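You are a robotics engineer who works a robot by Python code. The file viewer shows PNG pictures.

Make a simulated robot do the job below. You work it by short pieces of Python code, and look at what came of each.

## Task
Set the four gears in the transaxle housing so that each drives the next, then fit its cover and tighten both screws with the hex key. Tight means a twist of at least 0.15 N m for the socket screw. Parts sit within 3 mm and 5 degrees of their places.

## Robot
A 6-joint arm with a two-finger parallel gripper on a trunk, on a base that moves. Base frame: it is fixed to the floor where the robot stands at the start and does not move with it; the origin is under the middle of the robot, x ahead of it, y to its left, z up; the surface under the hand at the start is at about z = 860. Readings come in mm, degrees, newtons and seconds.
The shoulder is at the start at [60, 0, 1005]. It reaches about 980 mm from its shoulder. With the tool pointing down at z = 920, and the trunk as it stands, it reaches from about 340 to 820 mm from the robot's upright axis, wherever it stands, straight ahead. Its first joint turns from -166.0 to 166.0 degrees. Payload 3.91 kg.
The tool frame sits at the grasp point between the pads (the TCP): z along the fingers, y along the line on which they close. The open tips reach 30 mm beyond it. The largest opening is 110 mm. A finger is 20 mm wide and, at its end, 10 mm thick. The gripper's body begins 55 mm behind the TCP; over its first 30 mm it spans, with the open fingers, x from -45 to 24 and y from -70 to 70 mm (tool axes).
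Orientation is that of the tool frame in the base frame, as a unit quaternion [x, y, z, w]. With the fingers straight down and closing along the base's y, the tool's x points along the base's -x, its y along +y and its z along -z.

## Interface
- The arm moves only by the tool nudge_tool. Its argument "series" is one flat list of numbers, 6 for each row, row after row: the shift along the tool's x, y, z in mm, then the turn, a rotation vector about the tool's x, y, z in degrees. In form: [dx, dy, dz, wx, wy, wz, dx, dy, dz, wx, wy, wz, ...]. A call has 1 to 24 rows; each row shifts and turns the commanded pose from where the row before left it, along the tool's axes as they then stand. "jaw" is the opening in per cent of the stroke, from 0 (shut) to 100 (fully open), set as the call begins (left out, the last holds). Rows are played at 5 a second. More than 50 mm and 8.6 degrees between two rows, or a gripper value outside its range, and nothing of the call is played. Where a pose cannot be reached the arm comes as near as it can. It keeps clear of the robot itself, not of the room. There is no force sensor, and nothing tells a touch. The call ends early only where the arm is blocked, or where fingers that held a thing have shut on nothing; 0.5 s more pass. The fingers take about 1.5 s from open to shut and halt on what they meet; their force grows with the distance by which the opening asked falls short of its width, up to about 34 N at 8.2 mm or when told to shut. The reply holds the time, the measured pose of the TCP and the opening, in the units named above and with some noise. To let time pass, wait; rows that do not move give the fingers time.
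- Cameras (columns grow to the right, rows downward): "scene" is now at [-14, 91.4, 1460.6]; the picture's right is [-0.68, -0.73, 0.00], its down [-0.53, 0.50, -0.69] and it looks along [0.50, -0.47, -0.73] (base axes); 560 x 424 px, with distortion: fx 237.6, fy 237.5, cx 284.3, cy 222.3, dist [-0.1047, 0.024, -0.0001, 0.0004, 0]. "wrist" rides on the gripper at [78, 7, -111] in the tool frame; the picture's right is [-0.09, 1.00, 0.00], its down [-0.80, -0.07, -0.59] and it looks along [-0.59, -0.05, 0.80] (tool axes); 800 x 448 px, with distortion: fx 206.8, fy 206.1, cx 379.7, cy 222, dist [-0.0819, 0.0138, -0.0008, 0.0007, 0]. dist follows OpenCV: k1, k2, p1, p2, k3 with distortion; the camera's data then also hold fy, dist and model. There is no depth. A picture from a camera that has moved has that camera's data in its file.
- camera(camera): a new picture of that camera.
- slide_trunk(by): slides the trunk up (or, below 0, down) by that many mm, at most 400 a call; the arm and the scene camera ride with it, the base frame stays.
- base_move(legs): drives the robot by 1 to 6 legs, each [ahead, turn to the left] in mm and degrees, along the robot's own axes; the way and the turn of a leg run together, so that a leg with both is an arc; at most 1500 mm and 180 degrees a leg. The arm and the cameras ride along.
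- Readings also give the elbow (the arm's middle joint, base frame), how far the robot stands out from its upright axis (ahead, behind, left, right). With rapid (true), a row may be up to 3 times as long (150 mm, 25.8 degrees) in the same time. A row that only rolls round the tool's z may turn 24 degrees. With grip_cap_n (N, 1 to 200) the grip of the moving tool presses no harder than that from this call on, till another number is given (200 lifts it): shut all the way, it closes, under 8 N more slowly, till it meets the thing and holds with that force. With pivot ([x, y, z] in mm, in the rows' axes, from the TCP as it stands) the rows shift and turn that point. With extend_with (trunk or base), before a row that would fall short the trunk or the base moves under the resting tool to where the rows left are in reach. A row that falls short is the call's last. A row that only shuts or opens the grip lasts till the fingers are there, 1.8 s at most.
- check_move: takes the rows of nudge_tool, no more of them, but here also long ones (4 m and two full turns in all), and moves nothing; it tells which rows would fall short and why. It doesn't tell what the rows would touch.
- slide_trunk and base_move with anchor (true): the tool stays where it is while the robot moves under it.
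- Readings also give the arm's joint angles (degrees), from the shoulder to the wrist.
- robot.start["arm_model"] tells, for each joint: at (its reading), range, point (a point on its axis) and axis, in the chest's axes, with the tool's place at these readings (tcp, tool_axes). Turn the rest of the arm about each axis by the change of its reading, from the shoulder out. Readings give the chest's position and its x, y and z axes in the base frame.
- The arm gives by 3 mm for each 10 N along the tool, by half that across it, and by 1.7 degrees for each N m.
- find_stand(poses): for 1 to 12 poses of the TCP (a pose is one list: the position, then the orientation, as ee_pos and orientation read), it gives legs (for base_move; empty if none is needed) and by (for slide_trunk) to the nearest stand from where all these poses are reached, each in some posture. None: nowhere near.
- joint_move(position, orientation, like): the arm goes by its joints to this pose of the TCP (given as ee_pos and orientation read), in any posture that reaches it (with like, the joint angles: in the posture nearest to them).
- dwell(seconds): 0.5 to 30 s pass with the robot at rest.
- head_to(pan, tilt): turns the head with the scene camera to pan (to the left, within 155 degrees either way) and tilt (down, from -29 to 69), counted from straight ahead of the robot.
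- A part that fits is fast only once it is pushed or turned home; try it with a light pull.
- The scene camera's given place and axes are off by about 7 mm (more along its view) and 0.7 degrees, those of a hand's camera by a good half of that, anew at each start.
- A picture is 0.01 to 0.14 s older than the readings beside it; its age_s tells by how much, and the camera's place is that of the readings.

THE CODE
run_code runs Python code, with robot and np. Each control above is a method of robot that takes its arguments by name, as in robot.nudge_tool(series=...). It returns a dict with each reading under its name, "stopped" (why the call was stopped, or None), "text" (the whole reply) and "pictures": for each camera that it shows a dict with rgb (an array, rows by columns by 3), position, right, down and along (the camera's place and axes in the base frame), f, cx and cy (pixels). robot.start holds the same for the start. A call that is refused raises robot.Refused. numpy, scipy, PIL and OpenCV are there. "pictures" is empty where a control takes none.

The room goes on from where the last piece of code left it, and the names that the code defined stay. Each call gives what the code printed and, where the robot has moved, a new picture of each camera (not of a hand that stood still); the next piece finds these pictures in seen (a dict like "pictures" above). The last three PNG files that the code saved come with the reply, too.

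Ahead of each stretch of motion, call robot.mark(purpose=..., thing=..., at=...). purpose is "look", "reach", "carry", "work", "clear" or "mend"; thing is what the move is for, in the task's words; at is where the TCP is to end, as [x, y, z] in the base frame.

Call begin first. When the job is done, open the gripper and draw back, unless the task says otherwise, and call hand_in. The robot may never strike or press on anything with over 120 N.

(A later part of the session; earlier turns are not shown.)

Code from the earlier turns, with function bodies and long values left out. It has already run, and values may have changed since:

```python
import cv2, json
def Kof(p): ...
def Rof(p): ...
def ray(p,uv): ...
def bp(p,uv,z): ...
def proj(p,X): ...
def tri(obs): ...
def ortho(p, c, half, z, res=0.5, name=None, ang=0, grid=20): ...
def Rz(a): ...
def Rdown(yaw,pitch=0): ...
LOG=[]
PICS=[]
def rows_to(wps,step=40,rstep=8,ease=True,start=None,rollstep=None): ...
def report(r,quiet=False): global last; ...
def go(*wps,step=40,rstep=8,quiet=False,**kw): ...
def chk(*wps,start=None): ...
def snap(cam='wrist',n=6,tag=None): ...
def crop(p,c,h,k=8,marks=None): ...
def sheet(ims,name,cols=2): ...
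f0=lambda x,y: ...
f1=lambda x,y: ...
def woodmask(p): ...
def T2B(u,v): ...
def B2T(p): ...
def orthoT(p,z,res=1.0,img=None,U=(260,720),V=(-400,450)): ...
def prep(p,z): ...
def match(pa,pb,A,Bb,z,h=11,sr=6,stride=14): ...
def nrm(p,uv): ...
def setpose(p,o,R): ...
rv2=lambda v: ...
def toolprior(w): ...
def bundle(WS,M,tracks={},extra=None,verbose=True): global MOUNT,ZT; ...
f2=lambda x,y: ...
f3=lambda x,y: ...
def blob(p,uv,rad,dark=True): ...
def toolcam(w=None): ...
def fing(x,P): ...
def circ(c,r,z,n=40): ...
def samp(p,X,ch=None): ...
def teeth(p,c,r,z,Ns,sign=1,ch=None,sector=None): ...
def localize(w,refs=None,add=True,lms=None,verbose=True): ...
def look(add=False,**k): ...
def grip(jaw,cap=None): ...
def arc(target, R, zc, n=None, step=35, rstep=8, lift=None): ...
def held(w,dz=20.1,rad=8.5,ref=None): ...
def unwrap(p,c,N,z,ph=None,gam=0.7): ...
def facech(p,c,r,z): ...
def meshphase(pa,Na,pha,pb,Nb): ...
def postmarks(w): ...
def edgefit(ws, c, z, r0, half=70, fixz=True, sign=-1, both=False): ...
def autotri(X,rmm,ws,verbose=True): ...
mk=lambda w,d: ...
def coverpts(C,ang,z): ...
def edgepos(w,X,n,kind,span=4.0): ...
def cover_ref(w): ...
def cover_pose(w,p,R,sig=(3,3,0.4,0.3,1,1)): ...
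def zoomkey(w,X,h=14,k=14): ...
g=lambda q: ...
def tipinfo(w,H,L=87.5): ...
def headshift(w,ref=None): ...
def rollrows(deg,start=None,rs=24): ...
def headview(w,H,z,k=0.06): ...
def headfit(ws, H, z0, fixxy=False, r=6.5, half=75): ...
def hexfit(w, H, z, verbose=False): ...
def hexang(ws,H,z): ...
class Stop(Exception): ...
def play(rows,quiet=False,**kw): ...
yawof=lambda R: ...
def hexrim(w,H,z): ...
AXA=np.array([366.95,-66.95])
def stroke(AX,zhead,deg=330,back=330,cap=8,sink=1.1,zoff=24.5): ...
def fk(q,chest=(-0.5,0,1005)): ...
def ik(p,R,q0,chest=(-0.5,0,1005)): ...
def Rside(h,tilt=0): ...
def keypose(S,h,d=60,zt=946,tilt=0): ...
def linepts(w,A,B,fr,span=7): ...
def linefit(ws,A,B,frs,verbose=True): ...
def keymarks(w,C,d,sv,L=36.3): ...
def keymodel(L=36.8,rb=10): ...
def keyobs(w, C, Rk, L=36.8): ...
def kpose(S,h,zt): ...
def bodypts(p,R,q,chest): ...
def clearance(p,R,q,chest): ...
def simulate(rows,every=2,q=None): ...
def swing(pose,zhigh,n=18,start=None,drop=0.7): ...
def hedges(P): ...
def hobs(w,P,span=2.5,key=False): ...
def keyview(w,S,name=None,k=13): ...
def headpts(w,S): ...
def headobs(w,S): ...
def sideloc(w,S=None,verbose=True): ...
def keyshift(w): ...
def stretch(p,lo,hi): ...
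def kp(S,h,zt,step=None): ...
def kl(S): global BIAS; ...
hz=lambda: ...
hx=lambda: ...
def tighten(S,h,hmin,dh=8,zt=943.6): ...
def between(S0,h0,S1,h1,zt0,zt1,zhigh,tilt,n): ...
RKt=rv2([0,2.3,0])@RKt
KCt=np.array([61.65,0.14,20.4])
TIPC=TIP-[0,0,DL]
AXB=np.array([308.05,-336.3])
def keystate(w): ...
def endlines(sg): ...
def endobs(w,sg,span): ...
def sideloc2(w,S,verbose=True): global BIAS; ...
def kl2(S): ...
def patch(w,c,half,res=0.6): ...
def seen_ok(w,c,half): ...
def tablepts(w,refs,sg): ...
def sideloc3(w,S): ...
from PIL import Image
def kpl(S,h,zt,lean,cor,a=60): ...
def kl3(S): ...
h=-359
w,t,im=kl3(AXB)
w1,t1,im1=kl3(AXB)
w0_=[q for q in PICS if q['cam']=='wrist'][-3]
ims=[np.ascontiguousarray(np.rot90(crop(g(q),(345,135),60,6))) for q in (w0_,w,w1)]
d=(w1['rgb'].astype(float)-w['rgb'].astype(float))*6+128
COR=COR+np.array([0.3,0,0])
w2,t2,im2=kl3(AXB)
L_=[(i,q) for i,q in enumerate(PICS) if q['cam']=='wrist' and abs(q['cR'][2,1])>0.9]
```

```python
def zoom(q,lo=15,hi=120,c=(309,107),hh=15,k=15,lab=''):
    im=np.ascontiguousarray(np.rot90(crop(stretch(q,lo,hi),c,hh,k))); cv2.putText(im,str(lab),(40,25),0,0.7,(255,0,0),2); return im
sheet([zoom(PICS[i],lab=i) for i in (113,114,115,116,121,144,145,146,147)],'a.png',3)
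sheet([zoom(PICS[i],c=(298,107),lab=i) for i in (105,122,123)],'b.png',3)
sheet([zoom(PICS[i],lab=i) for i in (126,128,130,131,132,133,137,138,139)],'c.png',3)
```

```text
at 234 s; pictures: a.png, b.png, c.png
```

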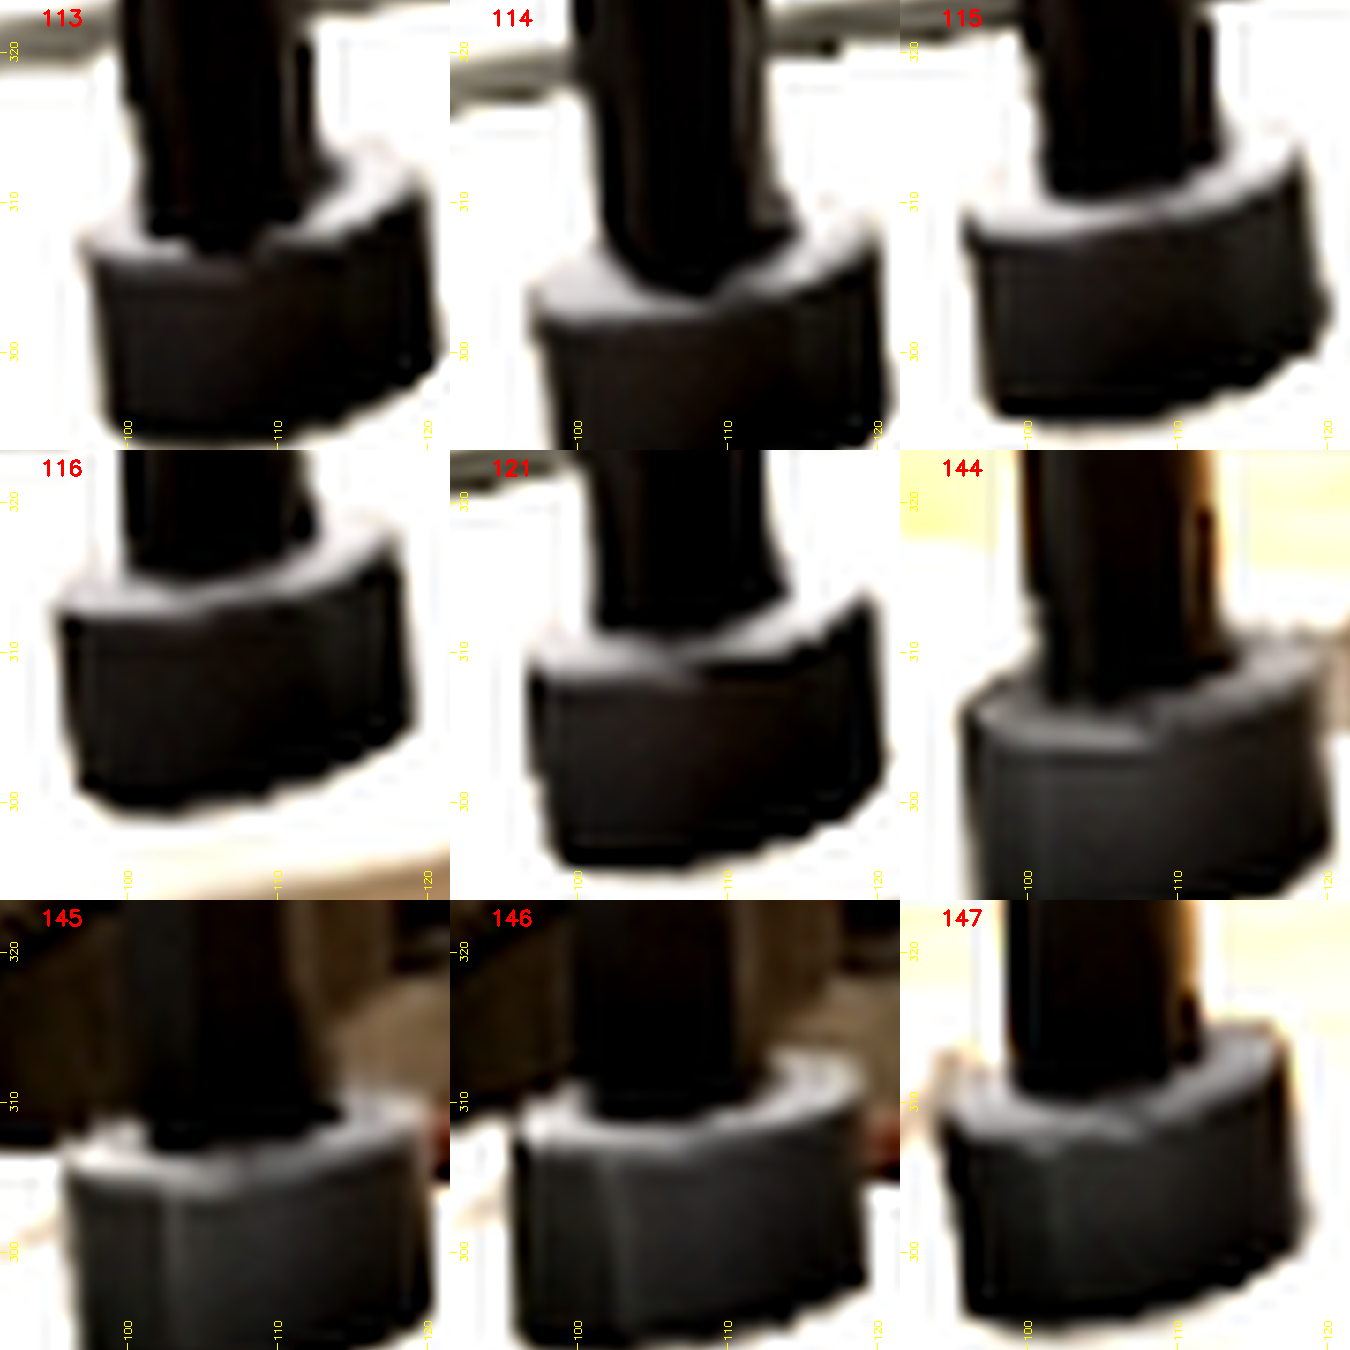

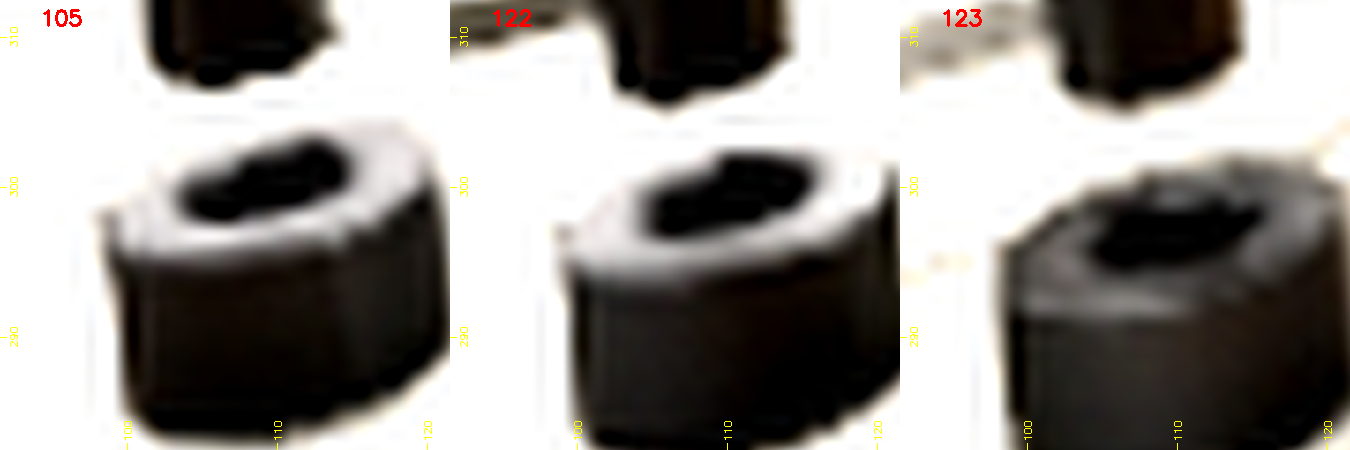

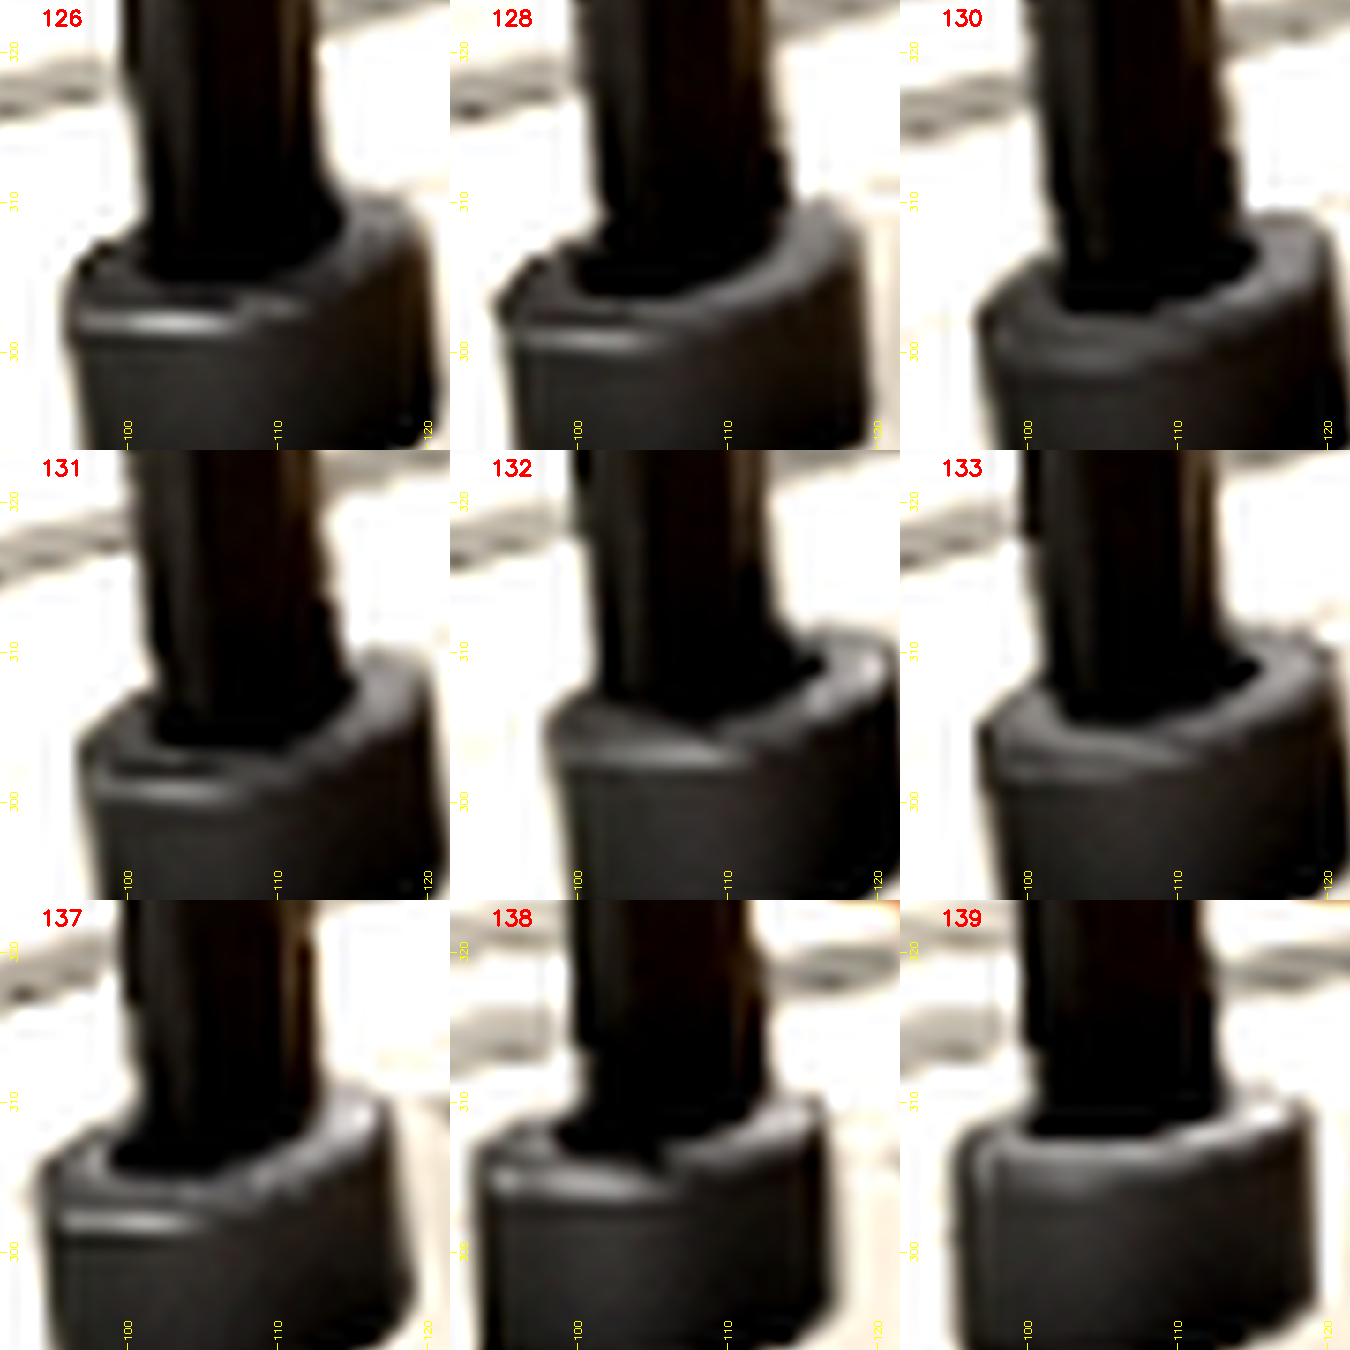

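```python
C1=COR+np.array([2.6,0.0,0])
r=go(*[kpl(AXB,h,945.8,0,COR+(C1-COR)*t_) for t_ in np.linspace(0,1,5)[1:]]); COR=C1
w3,t3,im3=kl3(AXB); sheet([zoom(w2),zoom(w3)],'c.png',2)
```

```text
t 234.8 cmd [ 290.2 -397.6  984.2] err [-1.9 -2.4  2.1] rot [ 0.62 -0.39  0.28] open 5.6 q [86.6, 56.3, 0.0, 122.9, 94.3, 87.3, -88.5] 
h -0.8 left 0.45 far -0.16 z 949.35 tilt 1.87 | lag 0.34 give -3.95 | edges-only far -0.08 43 [-0.04  0.15]
at 235 s; pictures: scene, wrist, c.png
```

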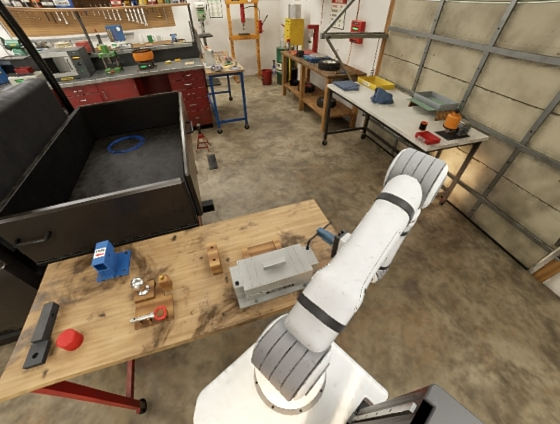

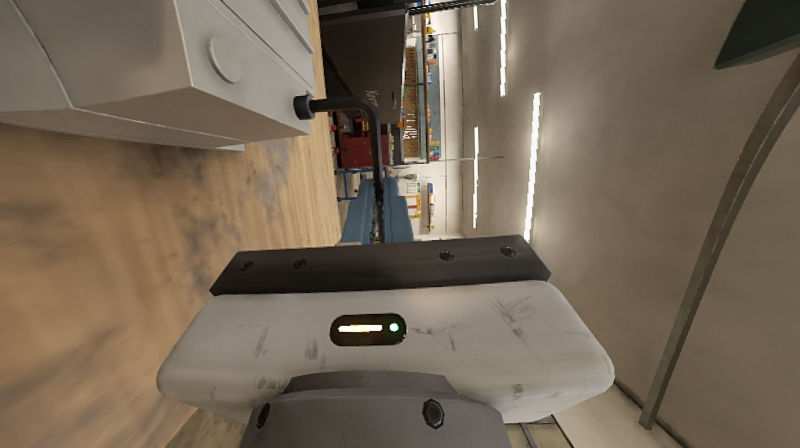

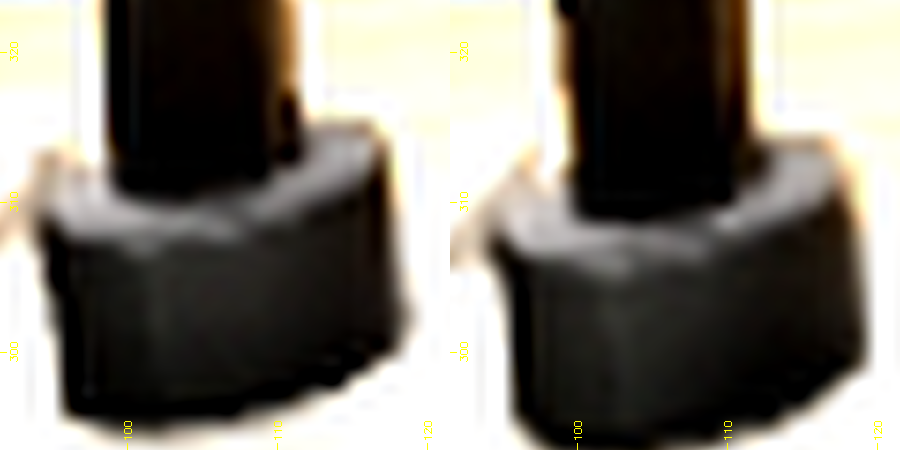

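```python
for q in (PICS[144],w,w1,w2,w3): print((q['tp']-q['cp']).round(2),q['er'].round(2))
C1=COR+np.array([0,-1.8,0])
r=go(*[kpl(AXB,h,945.8,0,COR+(C1-COR)*t_) for t_ in np.linspace(0,1,4)[1:]]); COR=C1
w4,t4,im4=kl3(AXB); sheet([zoom(w3),zoom(w4)],'c.png',2); print((w4['tp']-w4['cp']).round(2),w4['er'].round(2))
```

```text
[-1.92 -1.4  -1.42] [0.7  0.03 0.11]
[-1.99  0.08 -1.37] [ 0.37 -0.42  0.23]
[-2.35 -0.65 -1.59] [ 0.36 -0.55  0.23]
[-3.77 -1.2  -0.33] [ 0.62 -0.54  0.23]
[-3.98 -1.05 -0.29] [ 0.53 -0.45  0.34]
t 235.7 cmd [ 290.2 -399.4  984.2] err [-2.5  0.   1.8] rot [ 0.62 -0.27  0.27] open 5.7 q [86.5, 56.2, 0.0, 122.8, 94.4, 87.3, -88.4] 
h -0.8 left 0.27 far 0.80 z 949.01 tilt 1.70 | lag 0.36 give -2.95 | edges-only far 0.98 44 [-0.02  0.17]
[-2.94  0.66 -0.4 ] [ 0.53 -0.37  0.36]
at 236 s; pictures: scene, wrist, c.png
```

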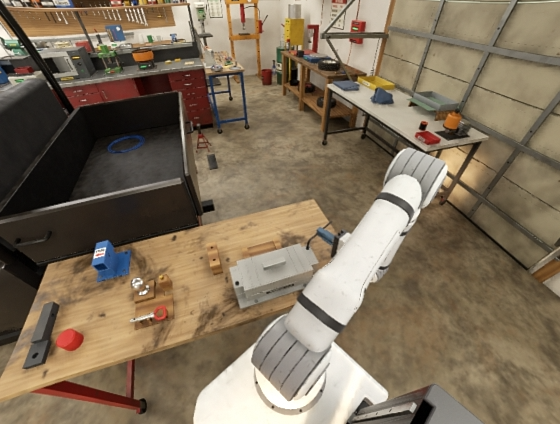

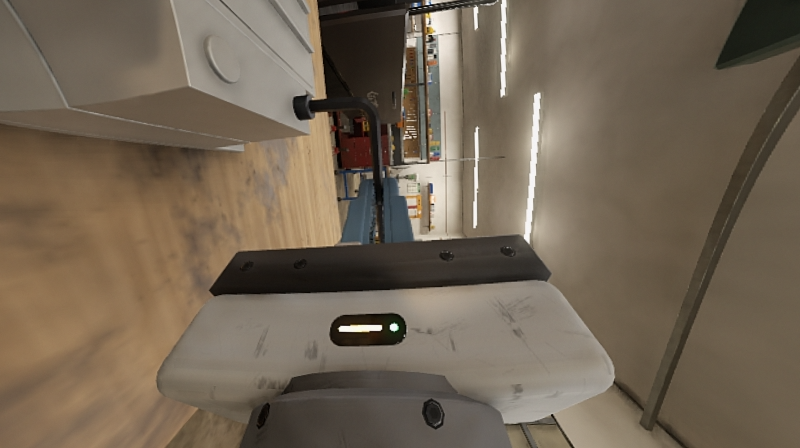

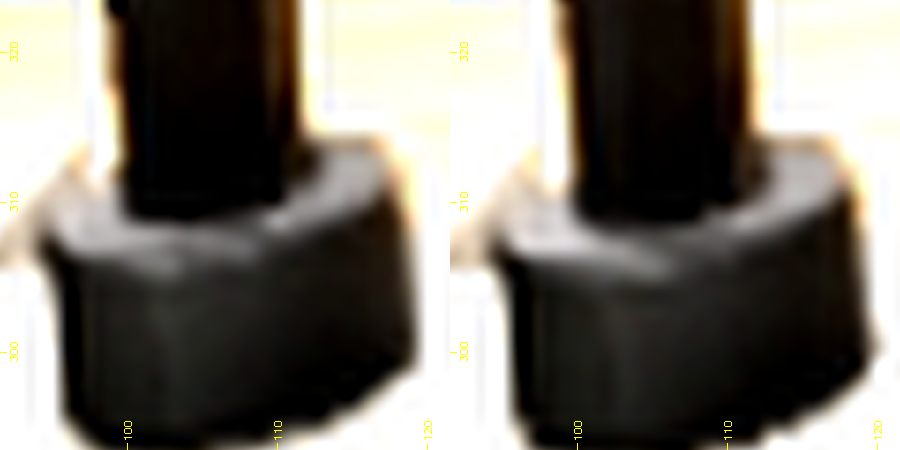

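```python
def keyview(q,lab=''):
    tc=toolcam(q); xs=np.arange(-48,12,0.1); ys=np.arange(10,-50,-0.1); X,Y=np.meshgrid(xs[::-1],ys)
    P=KCt+(RKt@np.c_[X.ravel(),Y.ravel(),0*X.ravel()].T).T; uv=proj(tc,P).astype(np.float32)
    im=cv2.remap(g(q)['rgb'],uv[:,0].reshape(X.shape),uv[:,1].reshape(X.shape),cv2.INTER_CUBIC)
    for y in (3,-3,-37.55):
        for x in range(0,600,20): cv2.line(im,(x,int((10-y)*10)),(x+3,int((10-y)*10)),(0,255,0),1)
    cv2.putText(im,str(lab),(10,25),0,0.7,(255,0,0),2); return im
sheet([keyview(PICS[i],i) for i in (123,113,115,144,148,149)],'a.png',3)
```

```text
at 236 s; pictures: a.png
```

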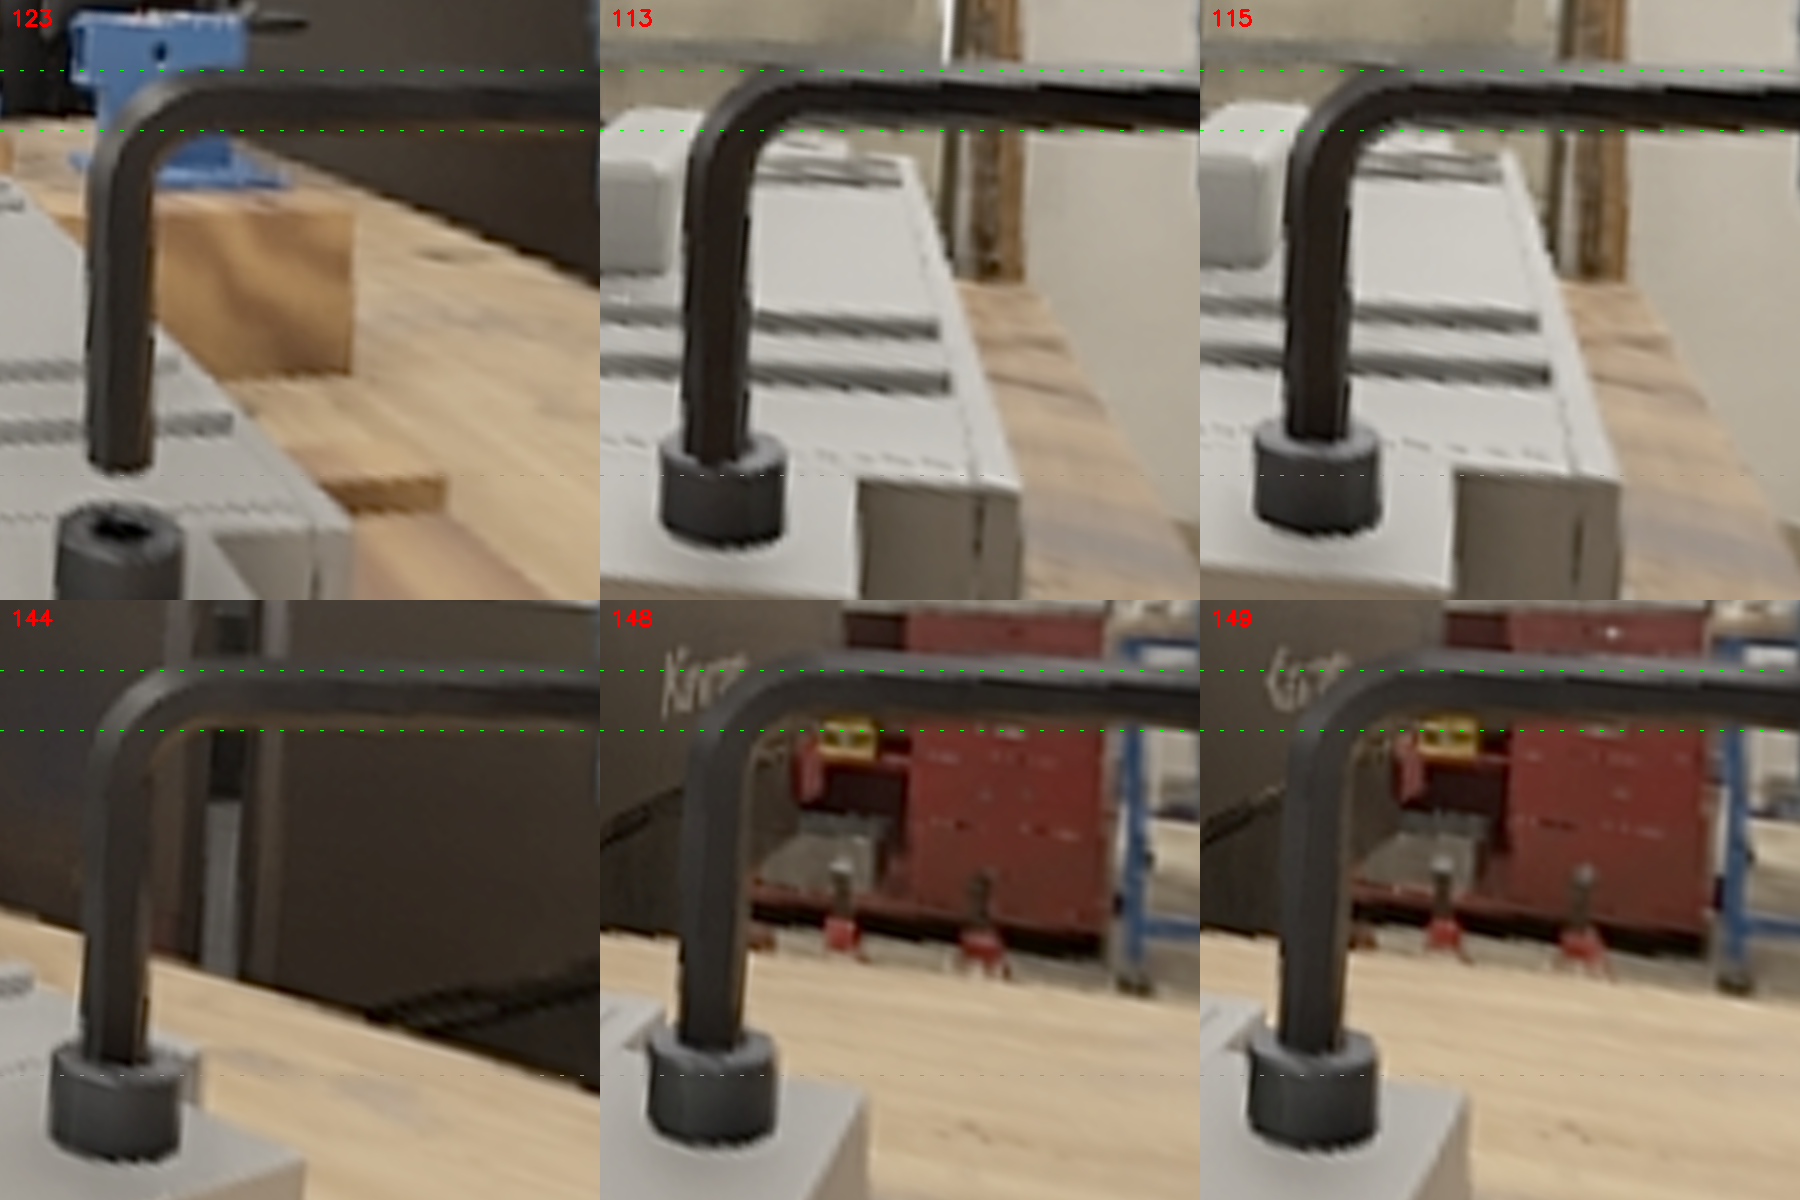

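```python
sheet([keyview(PICS[i],i) for i in (139,141,143,145,146,147)],'a.png',3)
```

```text
at 236 s; pictures: a.png
```

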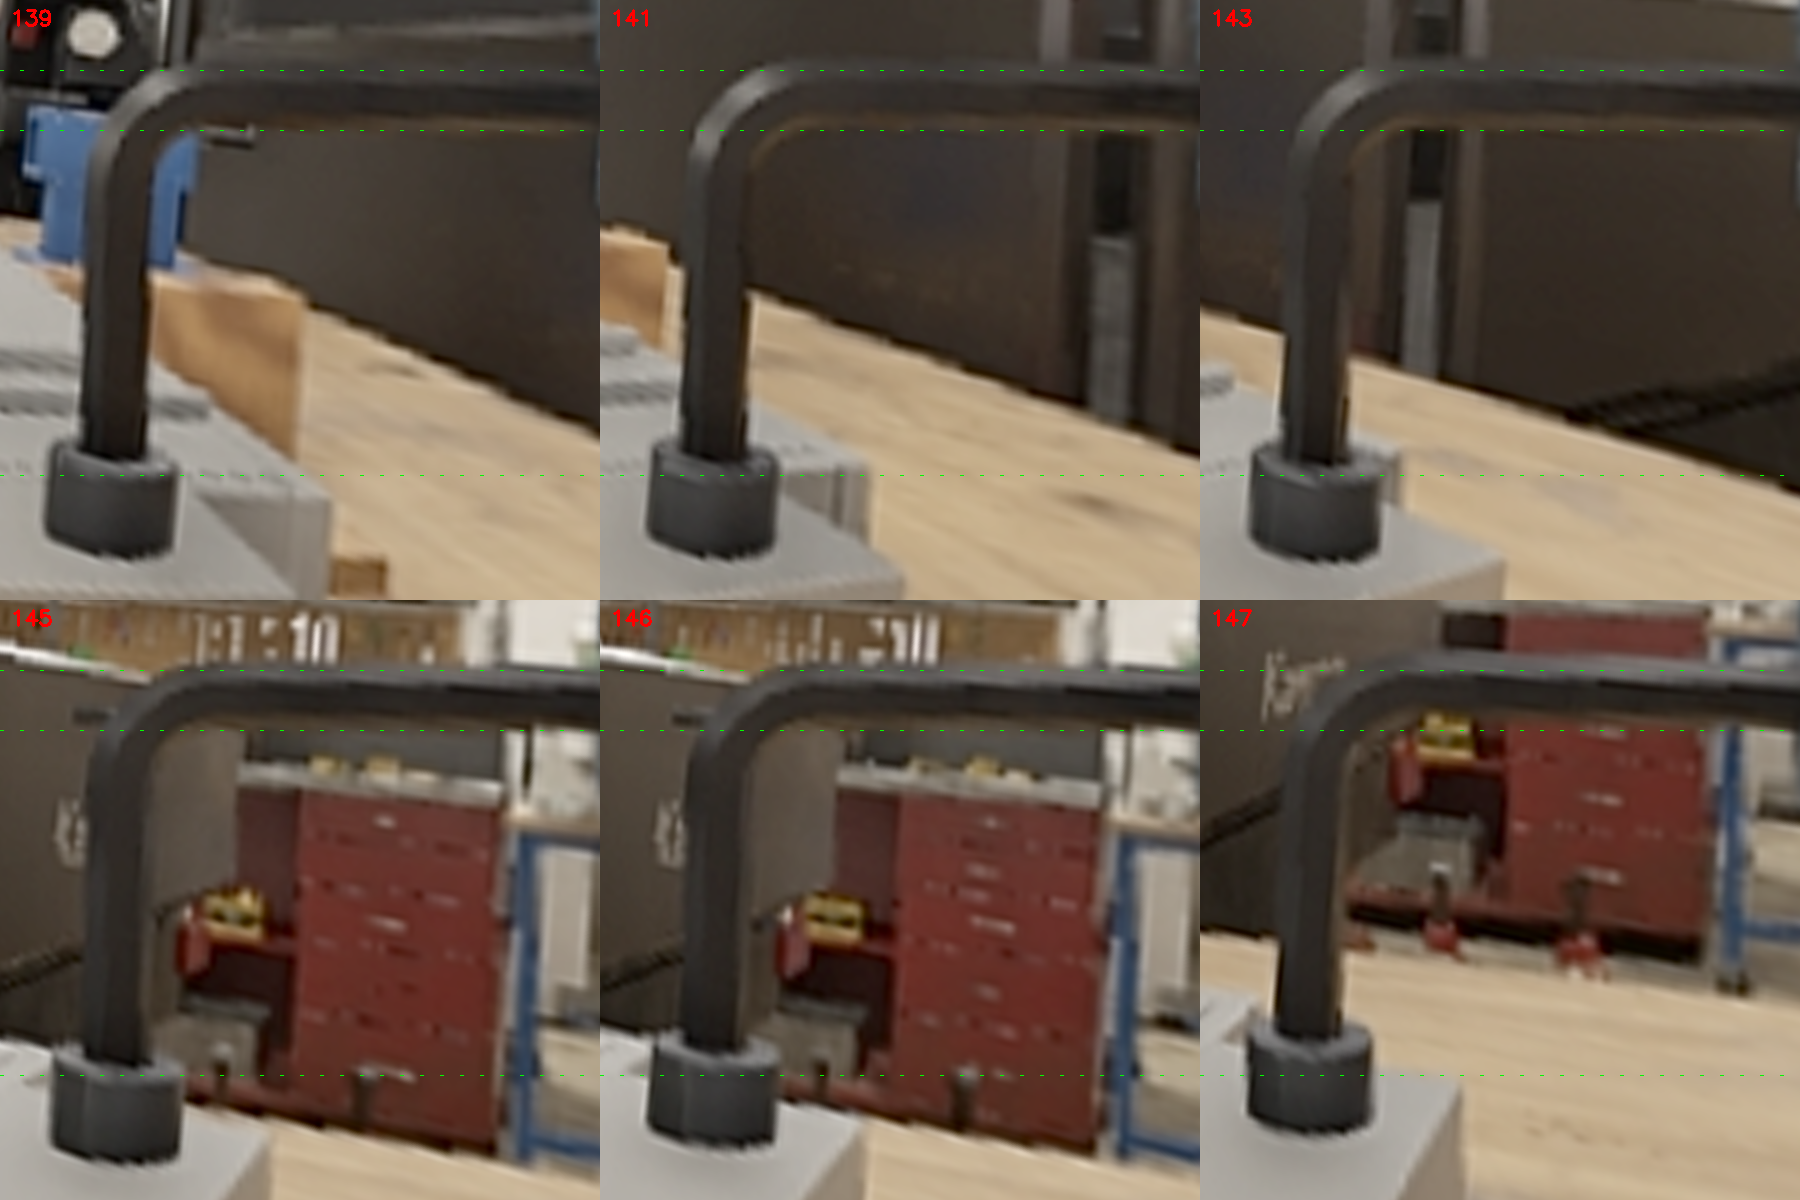

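```python
C1=COR+np.array([-1.0,-1.3,0])
r=go(*[kpl(AXB,h,945.8+0.6*t_,3*min(1,2*t_),COR+(C1-COR)*t_,180) for t_ in np.linspace(0,1,5)[1:]]); COR=C1; lean=3
w5,t5,im5=kl3(AXB); sheet([zoom(w4),zoom(w5),keyview(w5)],'c.png',3); print((w5['tp']-w5['cp']).round(2),w5['er'].round(2))
```

```text
t 236.6 cmd [ 289.2 -402.6  981.6] err [-0.6  2.1  1.1] rot [ 0.83 -0.36  0.18] open 5.7 q [86.6, 56.8, 0.0, 122.3, 94.2, 87.2, -85.3] 
h -0.7 left 0.32 far -0.03 z 949.65 tilt 1.87 | lag 0.29 give -2.91 | edges-only far -0.15 39 [-0.04  0.21]
[-2.88  2.01 -0.82] [ 0.67 -0.46  0.29]
at 237 s; pictures: scene, wrist, c.png
```

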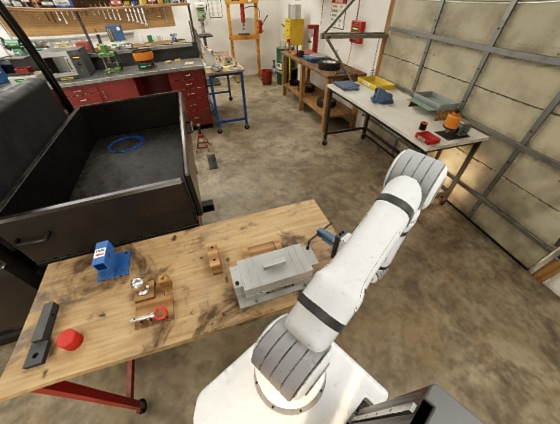

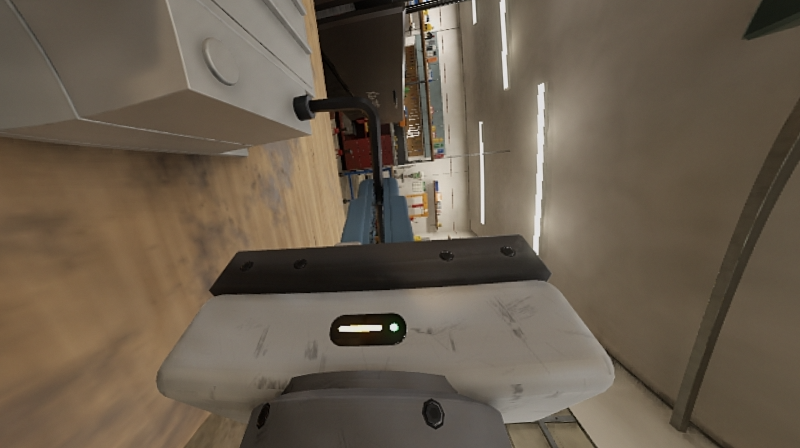

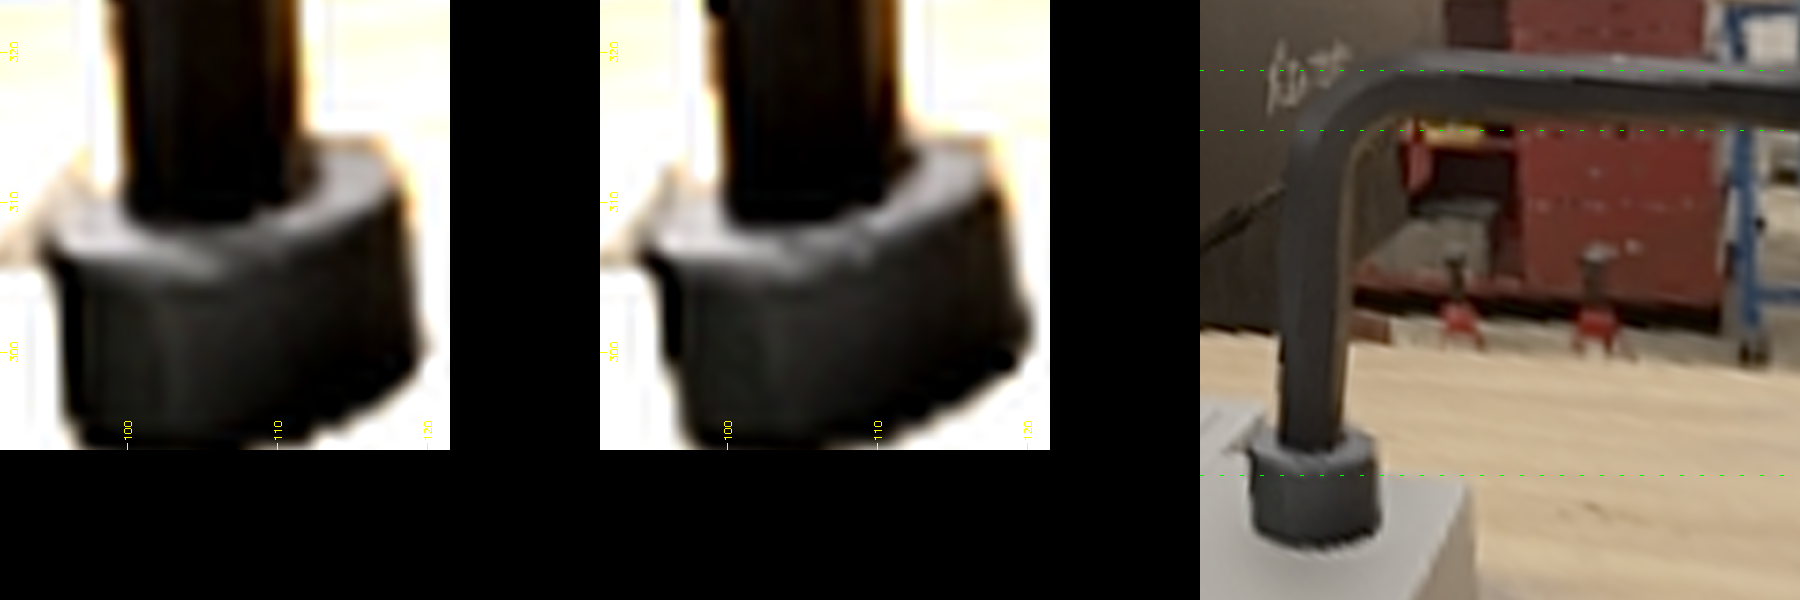

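```python
ims=[]
def stepto(h1,C1,zt=946.4,ln=3,n=2):
    global h,COR
    r=go(*[kpl(AXB,h+(h1-h)*t_,zt,ln,COR+(C1-COR)*t_,180) for t_ in np.linspace(0,1,n+1)[1:]]); COR=C1; h=h1
    w_,t_,_=kl3(AXB); print('   ',(w_['tp']-w_['cp']).round(2),w_['er'].round(2)); return w_,t_
w6,t6=stepto(-351,COR+np.array([0.2,0.1,0])); ims+=[zoom(w6),keyview(w6)]
if t6[2]>948.7 and abs(t6[1])<1.2 and abs(t6[0]-0.2)<0.5:
    w6,t6=stepto(-343,COR+np.array([0.2,0.1,0])-0.6*t6[1]*hz()); ims+=[zoom(w6),keyview(w6)]
sheet(ims,'c.png',2)
```

```text
t 237.6 cmd [ 298.4 -404.7  981.6] err [-0.9  1.   0.5] rot [ 1.07 -0.15  0.32] open 5.9 q [85.4, 57.5, 0.0, 116.9, 87.1, 87.3, -80.4] 
h 7.3 left 0.38 far -0.97 z 950.28 tilt 2.18 | lag 0.28 give -3.50 | edges-only far -0.65 38 [0.02 0.19]
    [-3.69  1.32 -0.76] [ 0.99 -0.09  0.28]
t 238.7 cmd [ 308.3 -405.4  981.6] err [-1.3  1.2  0.1] rot [ 0.79 -0.01  0.34] open 6.0 q [83.8, 58.6, 0.0, 111.5, 80.5, 88.7, -76.5] 
h 15.3 left 0.51 far -1.15 z 950.46 tilt 2.73 | lag 0.33 give -3.99 | edges-only far -3.83 35 [-0.05  0.1 ]
    [-4.33  0.7  -0.97] [ 0.8  -0.01  0.33]
at 239 s; pictures: scene, wrist, c.png
```

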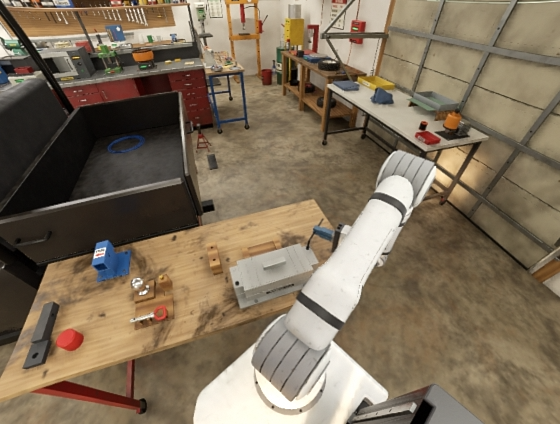

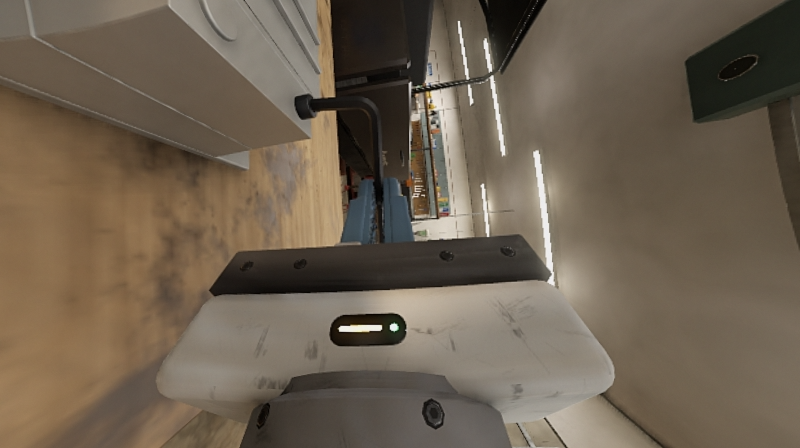

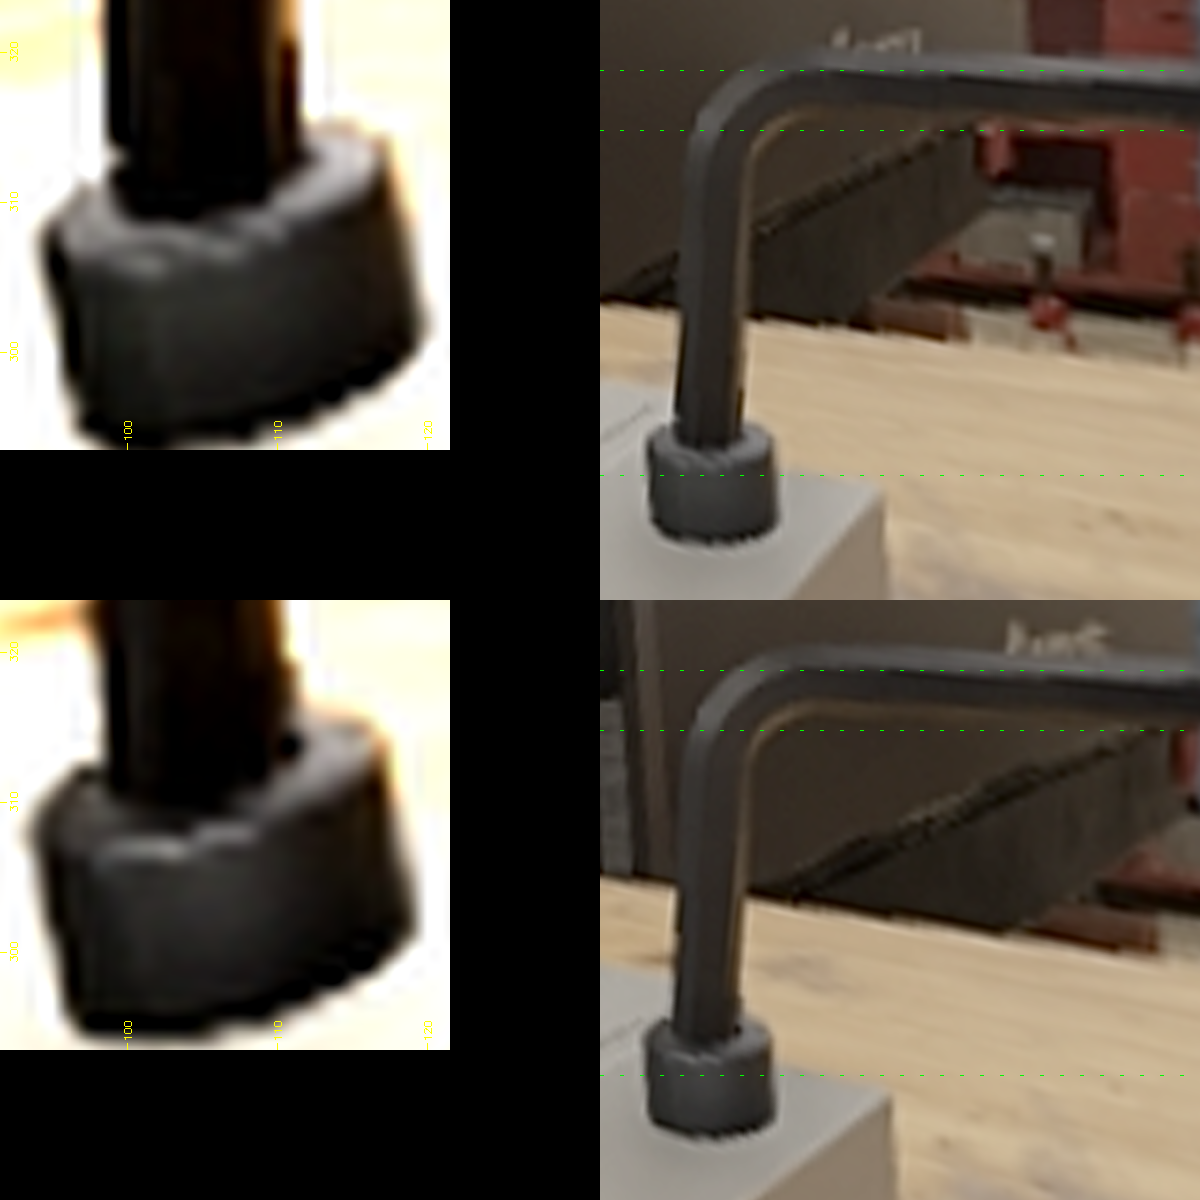

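```python
for i,q in enumerate(PICS[:124]):
    if i>=80 and q['cam']=='wrist':
        o=[]
        for S in (AXA,AXB):
            X=np.r_[S[:2],950]; v=X-np.array(q['position']); o.append((proj(q,X).round(0),round(np.linalg.norm(v)),round(np.degrees(np.arcsin(-v[2]/np.linalg.norm(v))))))
        print(i,q['log']['t'],q['cp'].round(0),q['log']['o'],'tp' in q,o)
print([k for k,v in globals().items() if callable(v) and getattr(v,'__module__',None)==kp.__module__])
```

```text
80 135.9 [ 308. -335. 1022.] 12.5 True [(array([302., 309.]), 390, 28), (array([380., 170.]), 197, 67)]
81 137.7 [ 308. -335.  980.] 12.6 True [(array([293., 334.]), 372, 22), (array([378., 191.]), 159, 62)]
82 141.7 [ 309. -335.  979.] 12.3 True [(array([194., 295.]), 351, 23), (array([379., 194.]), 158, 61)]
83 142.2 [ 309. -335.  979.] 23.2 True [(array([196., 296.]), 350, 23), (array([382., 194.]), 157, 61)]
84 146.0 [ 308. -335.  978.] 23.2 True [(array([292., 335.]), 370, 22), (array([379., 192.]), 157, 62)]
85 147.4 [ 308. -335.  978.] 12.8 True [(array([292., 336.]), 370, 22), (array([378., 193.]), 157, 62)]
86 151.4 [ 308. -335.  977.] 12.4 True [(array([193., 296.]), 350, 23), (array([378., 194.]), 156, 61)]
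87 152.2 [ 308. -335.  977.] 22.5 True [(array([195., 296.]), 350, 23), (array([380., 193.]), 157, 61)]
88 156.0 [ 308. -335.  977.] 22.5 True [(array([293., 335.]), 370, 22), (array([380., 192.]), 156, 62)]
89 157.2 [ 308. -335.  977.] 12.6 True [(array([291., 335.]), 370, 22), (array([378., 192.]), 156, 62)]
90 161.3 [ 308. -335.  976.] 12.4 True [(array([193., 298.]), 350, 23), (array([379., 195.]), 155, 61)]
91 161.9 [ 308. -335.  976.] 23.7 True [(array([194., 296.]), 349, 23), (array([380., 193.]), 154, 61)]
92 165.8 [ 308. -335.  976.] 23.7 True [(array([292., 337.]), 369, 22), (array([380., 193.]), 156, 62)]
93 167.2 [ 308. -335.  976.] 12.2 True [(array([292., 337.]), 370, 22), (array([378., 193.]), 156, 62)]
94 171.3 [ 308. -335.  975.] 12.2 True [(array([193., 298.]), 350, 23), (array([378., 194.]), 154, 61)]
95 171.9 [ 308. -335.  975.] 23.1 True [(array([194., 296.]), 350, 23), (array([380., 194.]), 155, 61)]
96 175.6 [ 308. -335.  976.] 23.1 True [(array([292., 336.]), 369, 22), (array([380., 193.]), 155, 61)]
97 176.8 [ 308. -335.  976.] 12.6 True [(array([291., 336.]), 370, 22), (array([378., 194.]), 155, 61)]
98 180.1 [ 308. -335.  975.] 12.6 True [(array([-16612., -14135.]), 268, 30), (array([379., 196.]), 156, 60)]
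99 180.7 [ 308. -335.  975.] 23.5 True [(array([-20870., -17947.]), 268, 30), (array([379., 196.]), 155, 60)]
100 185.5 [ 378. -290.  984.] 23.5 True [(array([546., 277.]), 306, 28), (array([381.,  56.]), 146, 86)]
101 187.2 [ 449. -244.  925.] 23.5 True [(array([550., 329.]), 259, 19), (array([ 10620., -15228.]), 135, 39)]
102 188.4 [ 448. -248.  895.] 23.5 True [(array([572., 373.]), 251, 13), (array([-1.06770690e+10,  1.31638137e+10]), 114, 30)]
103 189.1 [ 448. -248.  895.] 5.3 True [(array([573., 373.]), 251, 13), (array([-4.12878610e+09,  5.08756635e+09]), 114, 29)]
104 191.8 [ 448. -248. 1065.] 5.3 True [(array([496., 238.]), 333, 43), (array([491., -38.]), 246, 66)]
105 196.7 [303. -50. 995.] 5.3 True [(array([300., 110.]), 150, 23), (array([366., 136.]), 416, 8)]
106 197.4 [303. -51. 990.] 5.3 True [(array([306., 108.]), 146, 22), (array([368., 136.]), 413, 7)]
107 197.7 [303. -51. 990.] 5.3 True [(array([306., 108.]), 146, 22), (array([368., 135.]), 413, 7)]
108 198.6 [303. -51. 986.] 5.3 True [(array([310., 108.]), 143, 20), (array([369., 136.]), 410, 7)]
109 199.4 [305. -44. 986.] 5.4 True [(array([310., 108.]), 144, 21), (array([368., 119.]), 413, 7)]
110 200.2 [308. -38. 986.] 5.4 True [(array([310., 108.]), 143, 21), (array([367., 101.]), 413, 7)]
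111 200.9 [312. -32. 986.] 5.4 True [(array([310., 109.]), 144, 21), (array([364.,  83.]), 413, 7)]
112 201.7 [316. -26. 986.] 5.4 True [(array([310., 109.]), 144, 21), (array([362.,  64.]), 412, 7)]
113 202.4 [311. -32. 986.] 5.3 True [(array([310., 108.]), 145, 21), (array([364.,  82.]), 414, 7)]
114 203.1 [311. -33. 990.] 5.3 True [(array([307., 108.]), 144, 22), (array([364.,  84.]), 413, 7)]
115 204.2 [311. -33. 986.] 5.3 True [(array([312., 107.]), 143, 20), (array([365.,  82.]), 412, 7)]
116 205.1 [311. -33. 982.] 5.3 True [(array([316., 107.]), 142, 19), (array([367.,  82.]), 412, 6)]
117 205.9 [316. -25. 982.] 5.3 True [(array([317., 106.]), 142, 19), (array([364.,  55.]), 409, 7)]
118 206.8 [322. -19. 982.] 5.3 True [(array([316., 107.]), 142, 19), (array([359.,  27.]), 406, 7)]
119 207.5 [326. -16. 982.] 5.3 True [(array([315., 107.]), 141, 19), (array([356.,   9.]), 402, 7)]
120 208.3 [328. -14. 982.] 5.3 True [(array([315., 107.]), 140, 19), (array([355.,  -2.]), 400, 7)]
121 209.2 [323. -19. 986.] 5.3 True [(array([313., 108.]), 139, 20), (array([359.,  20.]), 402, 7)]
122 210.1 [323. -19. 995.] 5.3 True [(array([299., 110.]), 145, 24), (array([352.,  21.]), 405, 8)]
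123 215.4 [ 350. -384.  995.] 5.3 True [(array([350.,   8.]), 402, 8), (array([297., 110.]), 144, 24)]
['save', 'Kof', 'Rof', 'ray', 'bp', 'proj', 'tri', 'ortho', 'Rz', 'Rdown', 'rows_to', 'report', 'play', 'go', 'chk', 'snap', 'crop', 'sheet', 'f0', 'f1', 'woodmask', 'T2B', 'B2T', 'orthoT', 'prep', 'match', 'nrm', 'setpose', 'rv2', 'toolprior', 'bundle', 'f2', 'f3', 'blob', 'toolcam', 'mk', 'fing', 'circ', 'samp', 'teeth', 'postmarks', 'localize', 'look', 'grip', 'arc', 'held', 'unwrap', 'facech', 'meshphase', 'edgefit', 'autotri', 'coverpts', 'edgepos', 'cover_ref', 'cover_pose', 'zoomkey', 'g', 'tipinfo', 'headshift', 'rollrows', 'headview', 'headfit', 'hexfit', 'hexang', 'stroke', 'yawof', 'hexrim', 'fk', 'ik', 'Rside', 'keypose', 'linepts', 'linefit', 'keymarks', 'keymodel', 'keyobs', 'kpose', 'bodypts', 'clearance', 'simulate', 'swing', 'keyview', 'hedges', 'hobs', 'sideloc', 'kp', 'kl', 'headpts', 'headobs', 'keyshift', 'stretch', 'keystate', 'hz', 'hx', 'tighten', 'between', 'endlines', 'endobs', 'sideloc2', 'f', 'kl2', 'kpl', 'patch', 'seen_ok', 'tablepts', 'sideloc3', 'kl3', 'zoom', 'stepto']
at 239 s; pictures: none, as the robot has not moved
```

```python
def top(i,S,lo=10,hi=130):
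    im=ortho(stretch(PICS[i],lo,hi),S[:2],9,950,res=0.04,grid=0).copy(); cv2.putText(im,str(i),(10,25),0,0.7,(255,0,0),2); return im
sheet([top(i,AXB) for i in (95,96,97,98,99,100,123)]+[top(105,AXA),top(122,AXA)],'a.png',3)
```

```text
at 239 s; pictures: a.png
```

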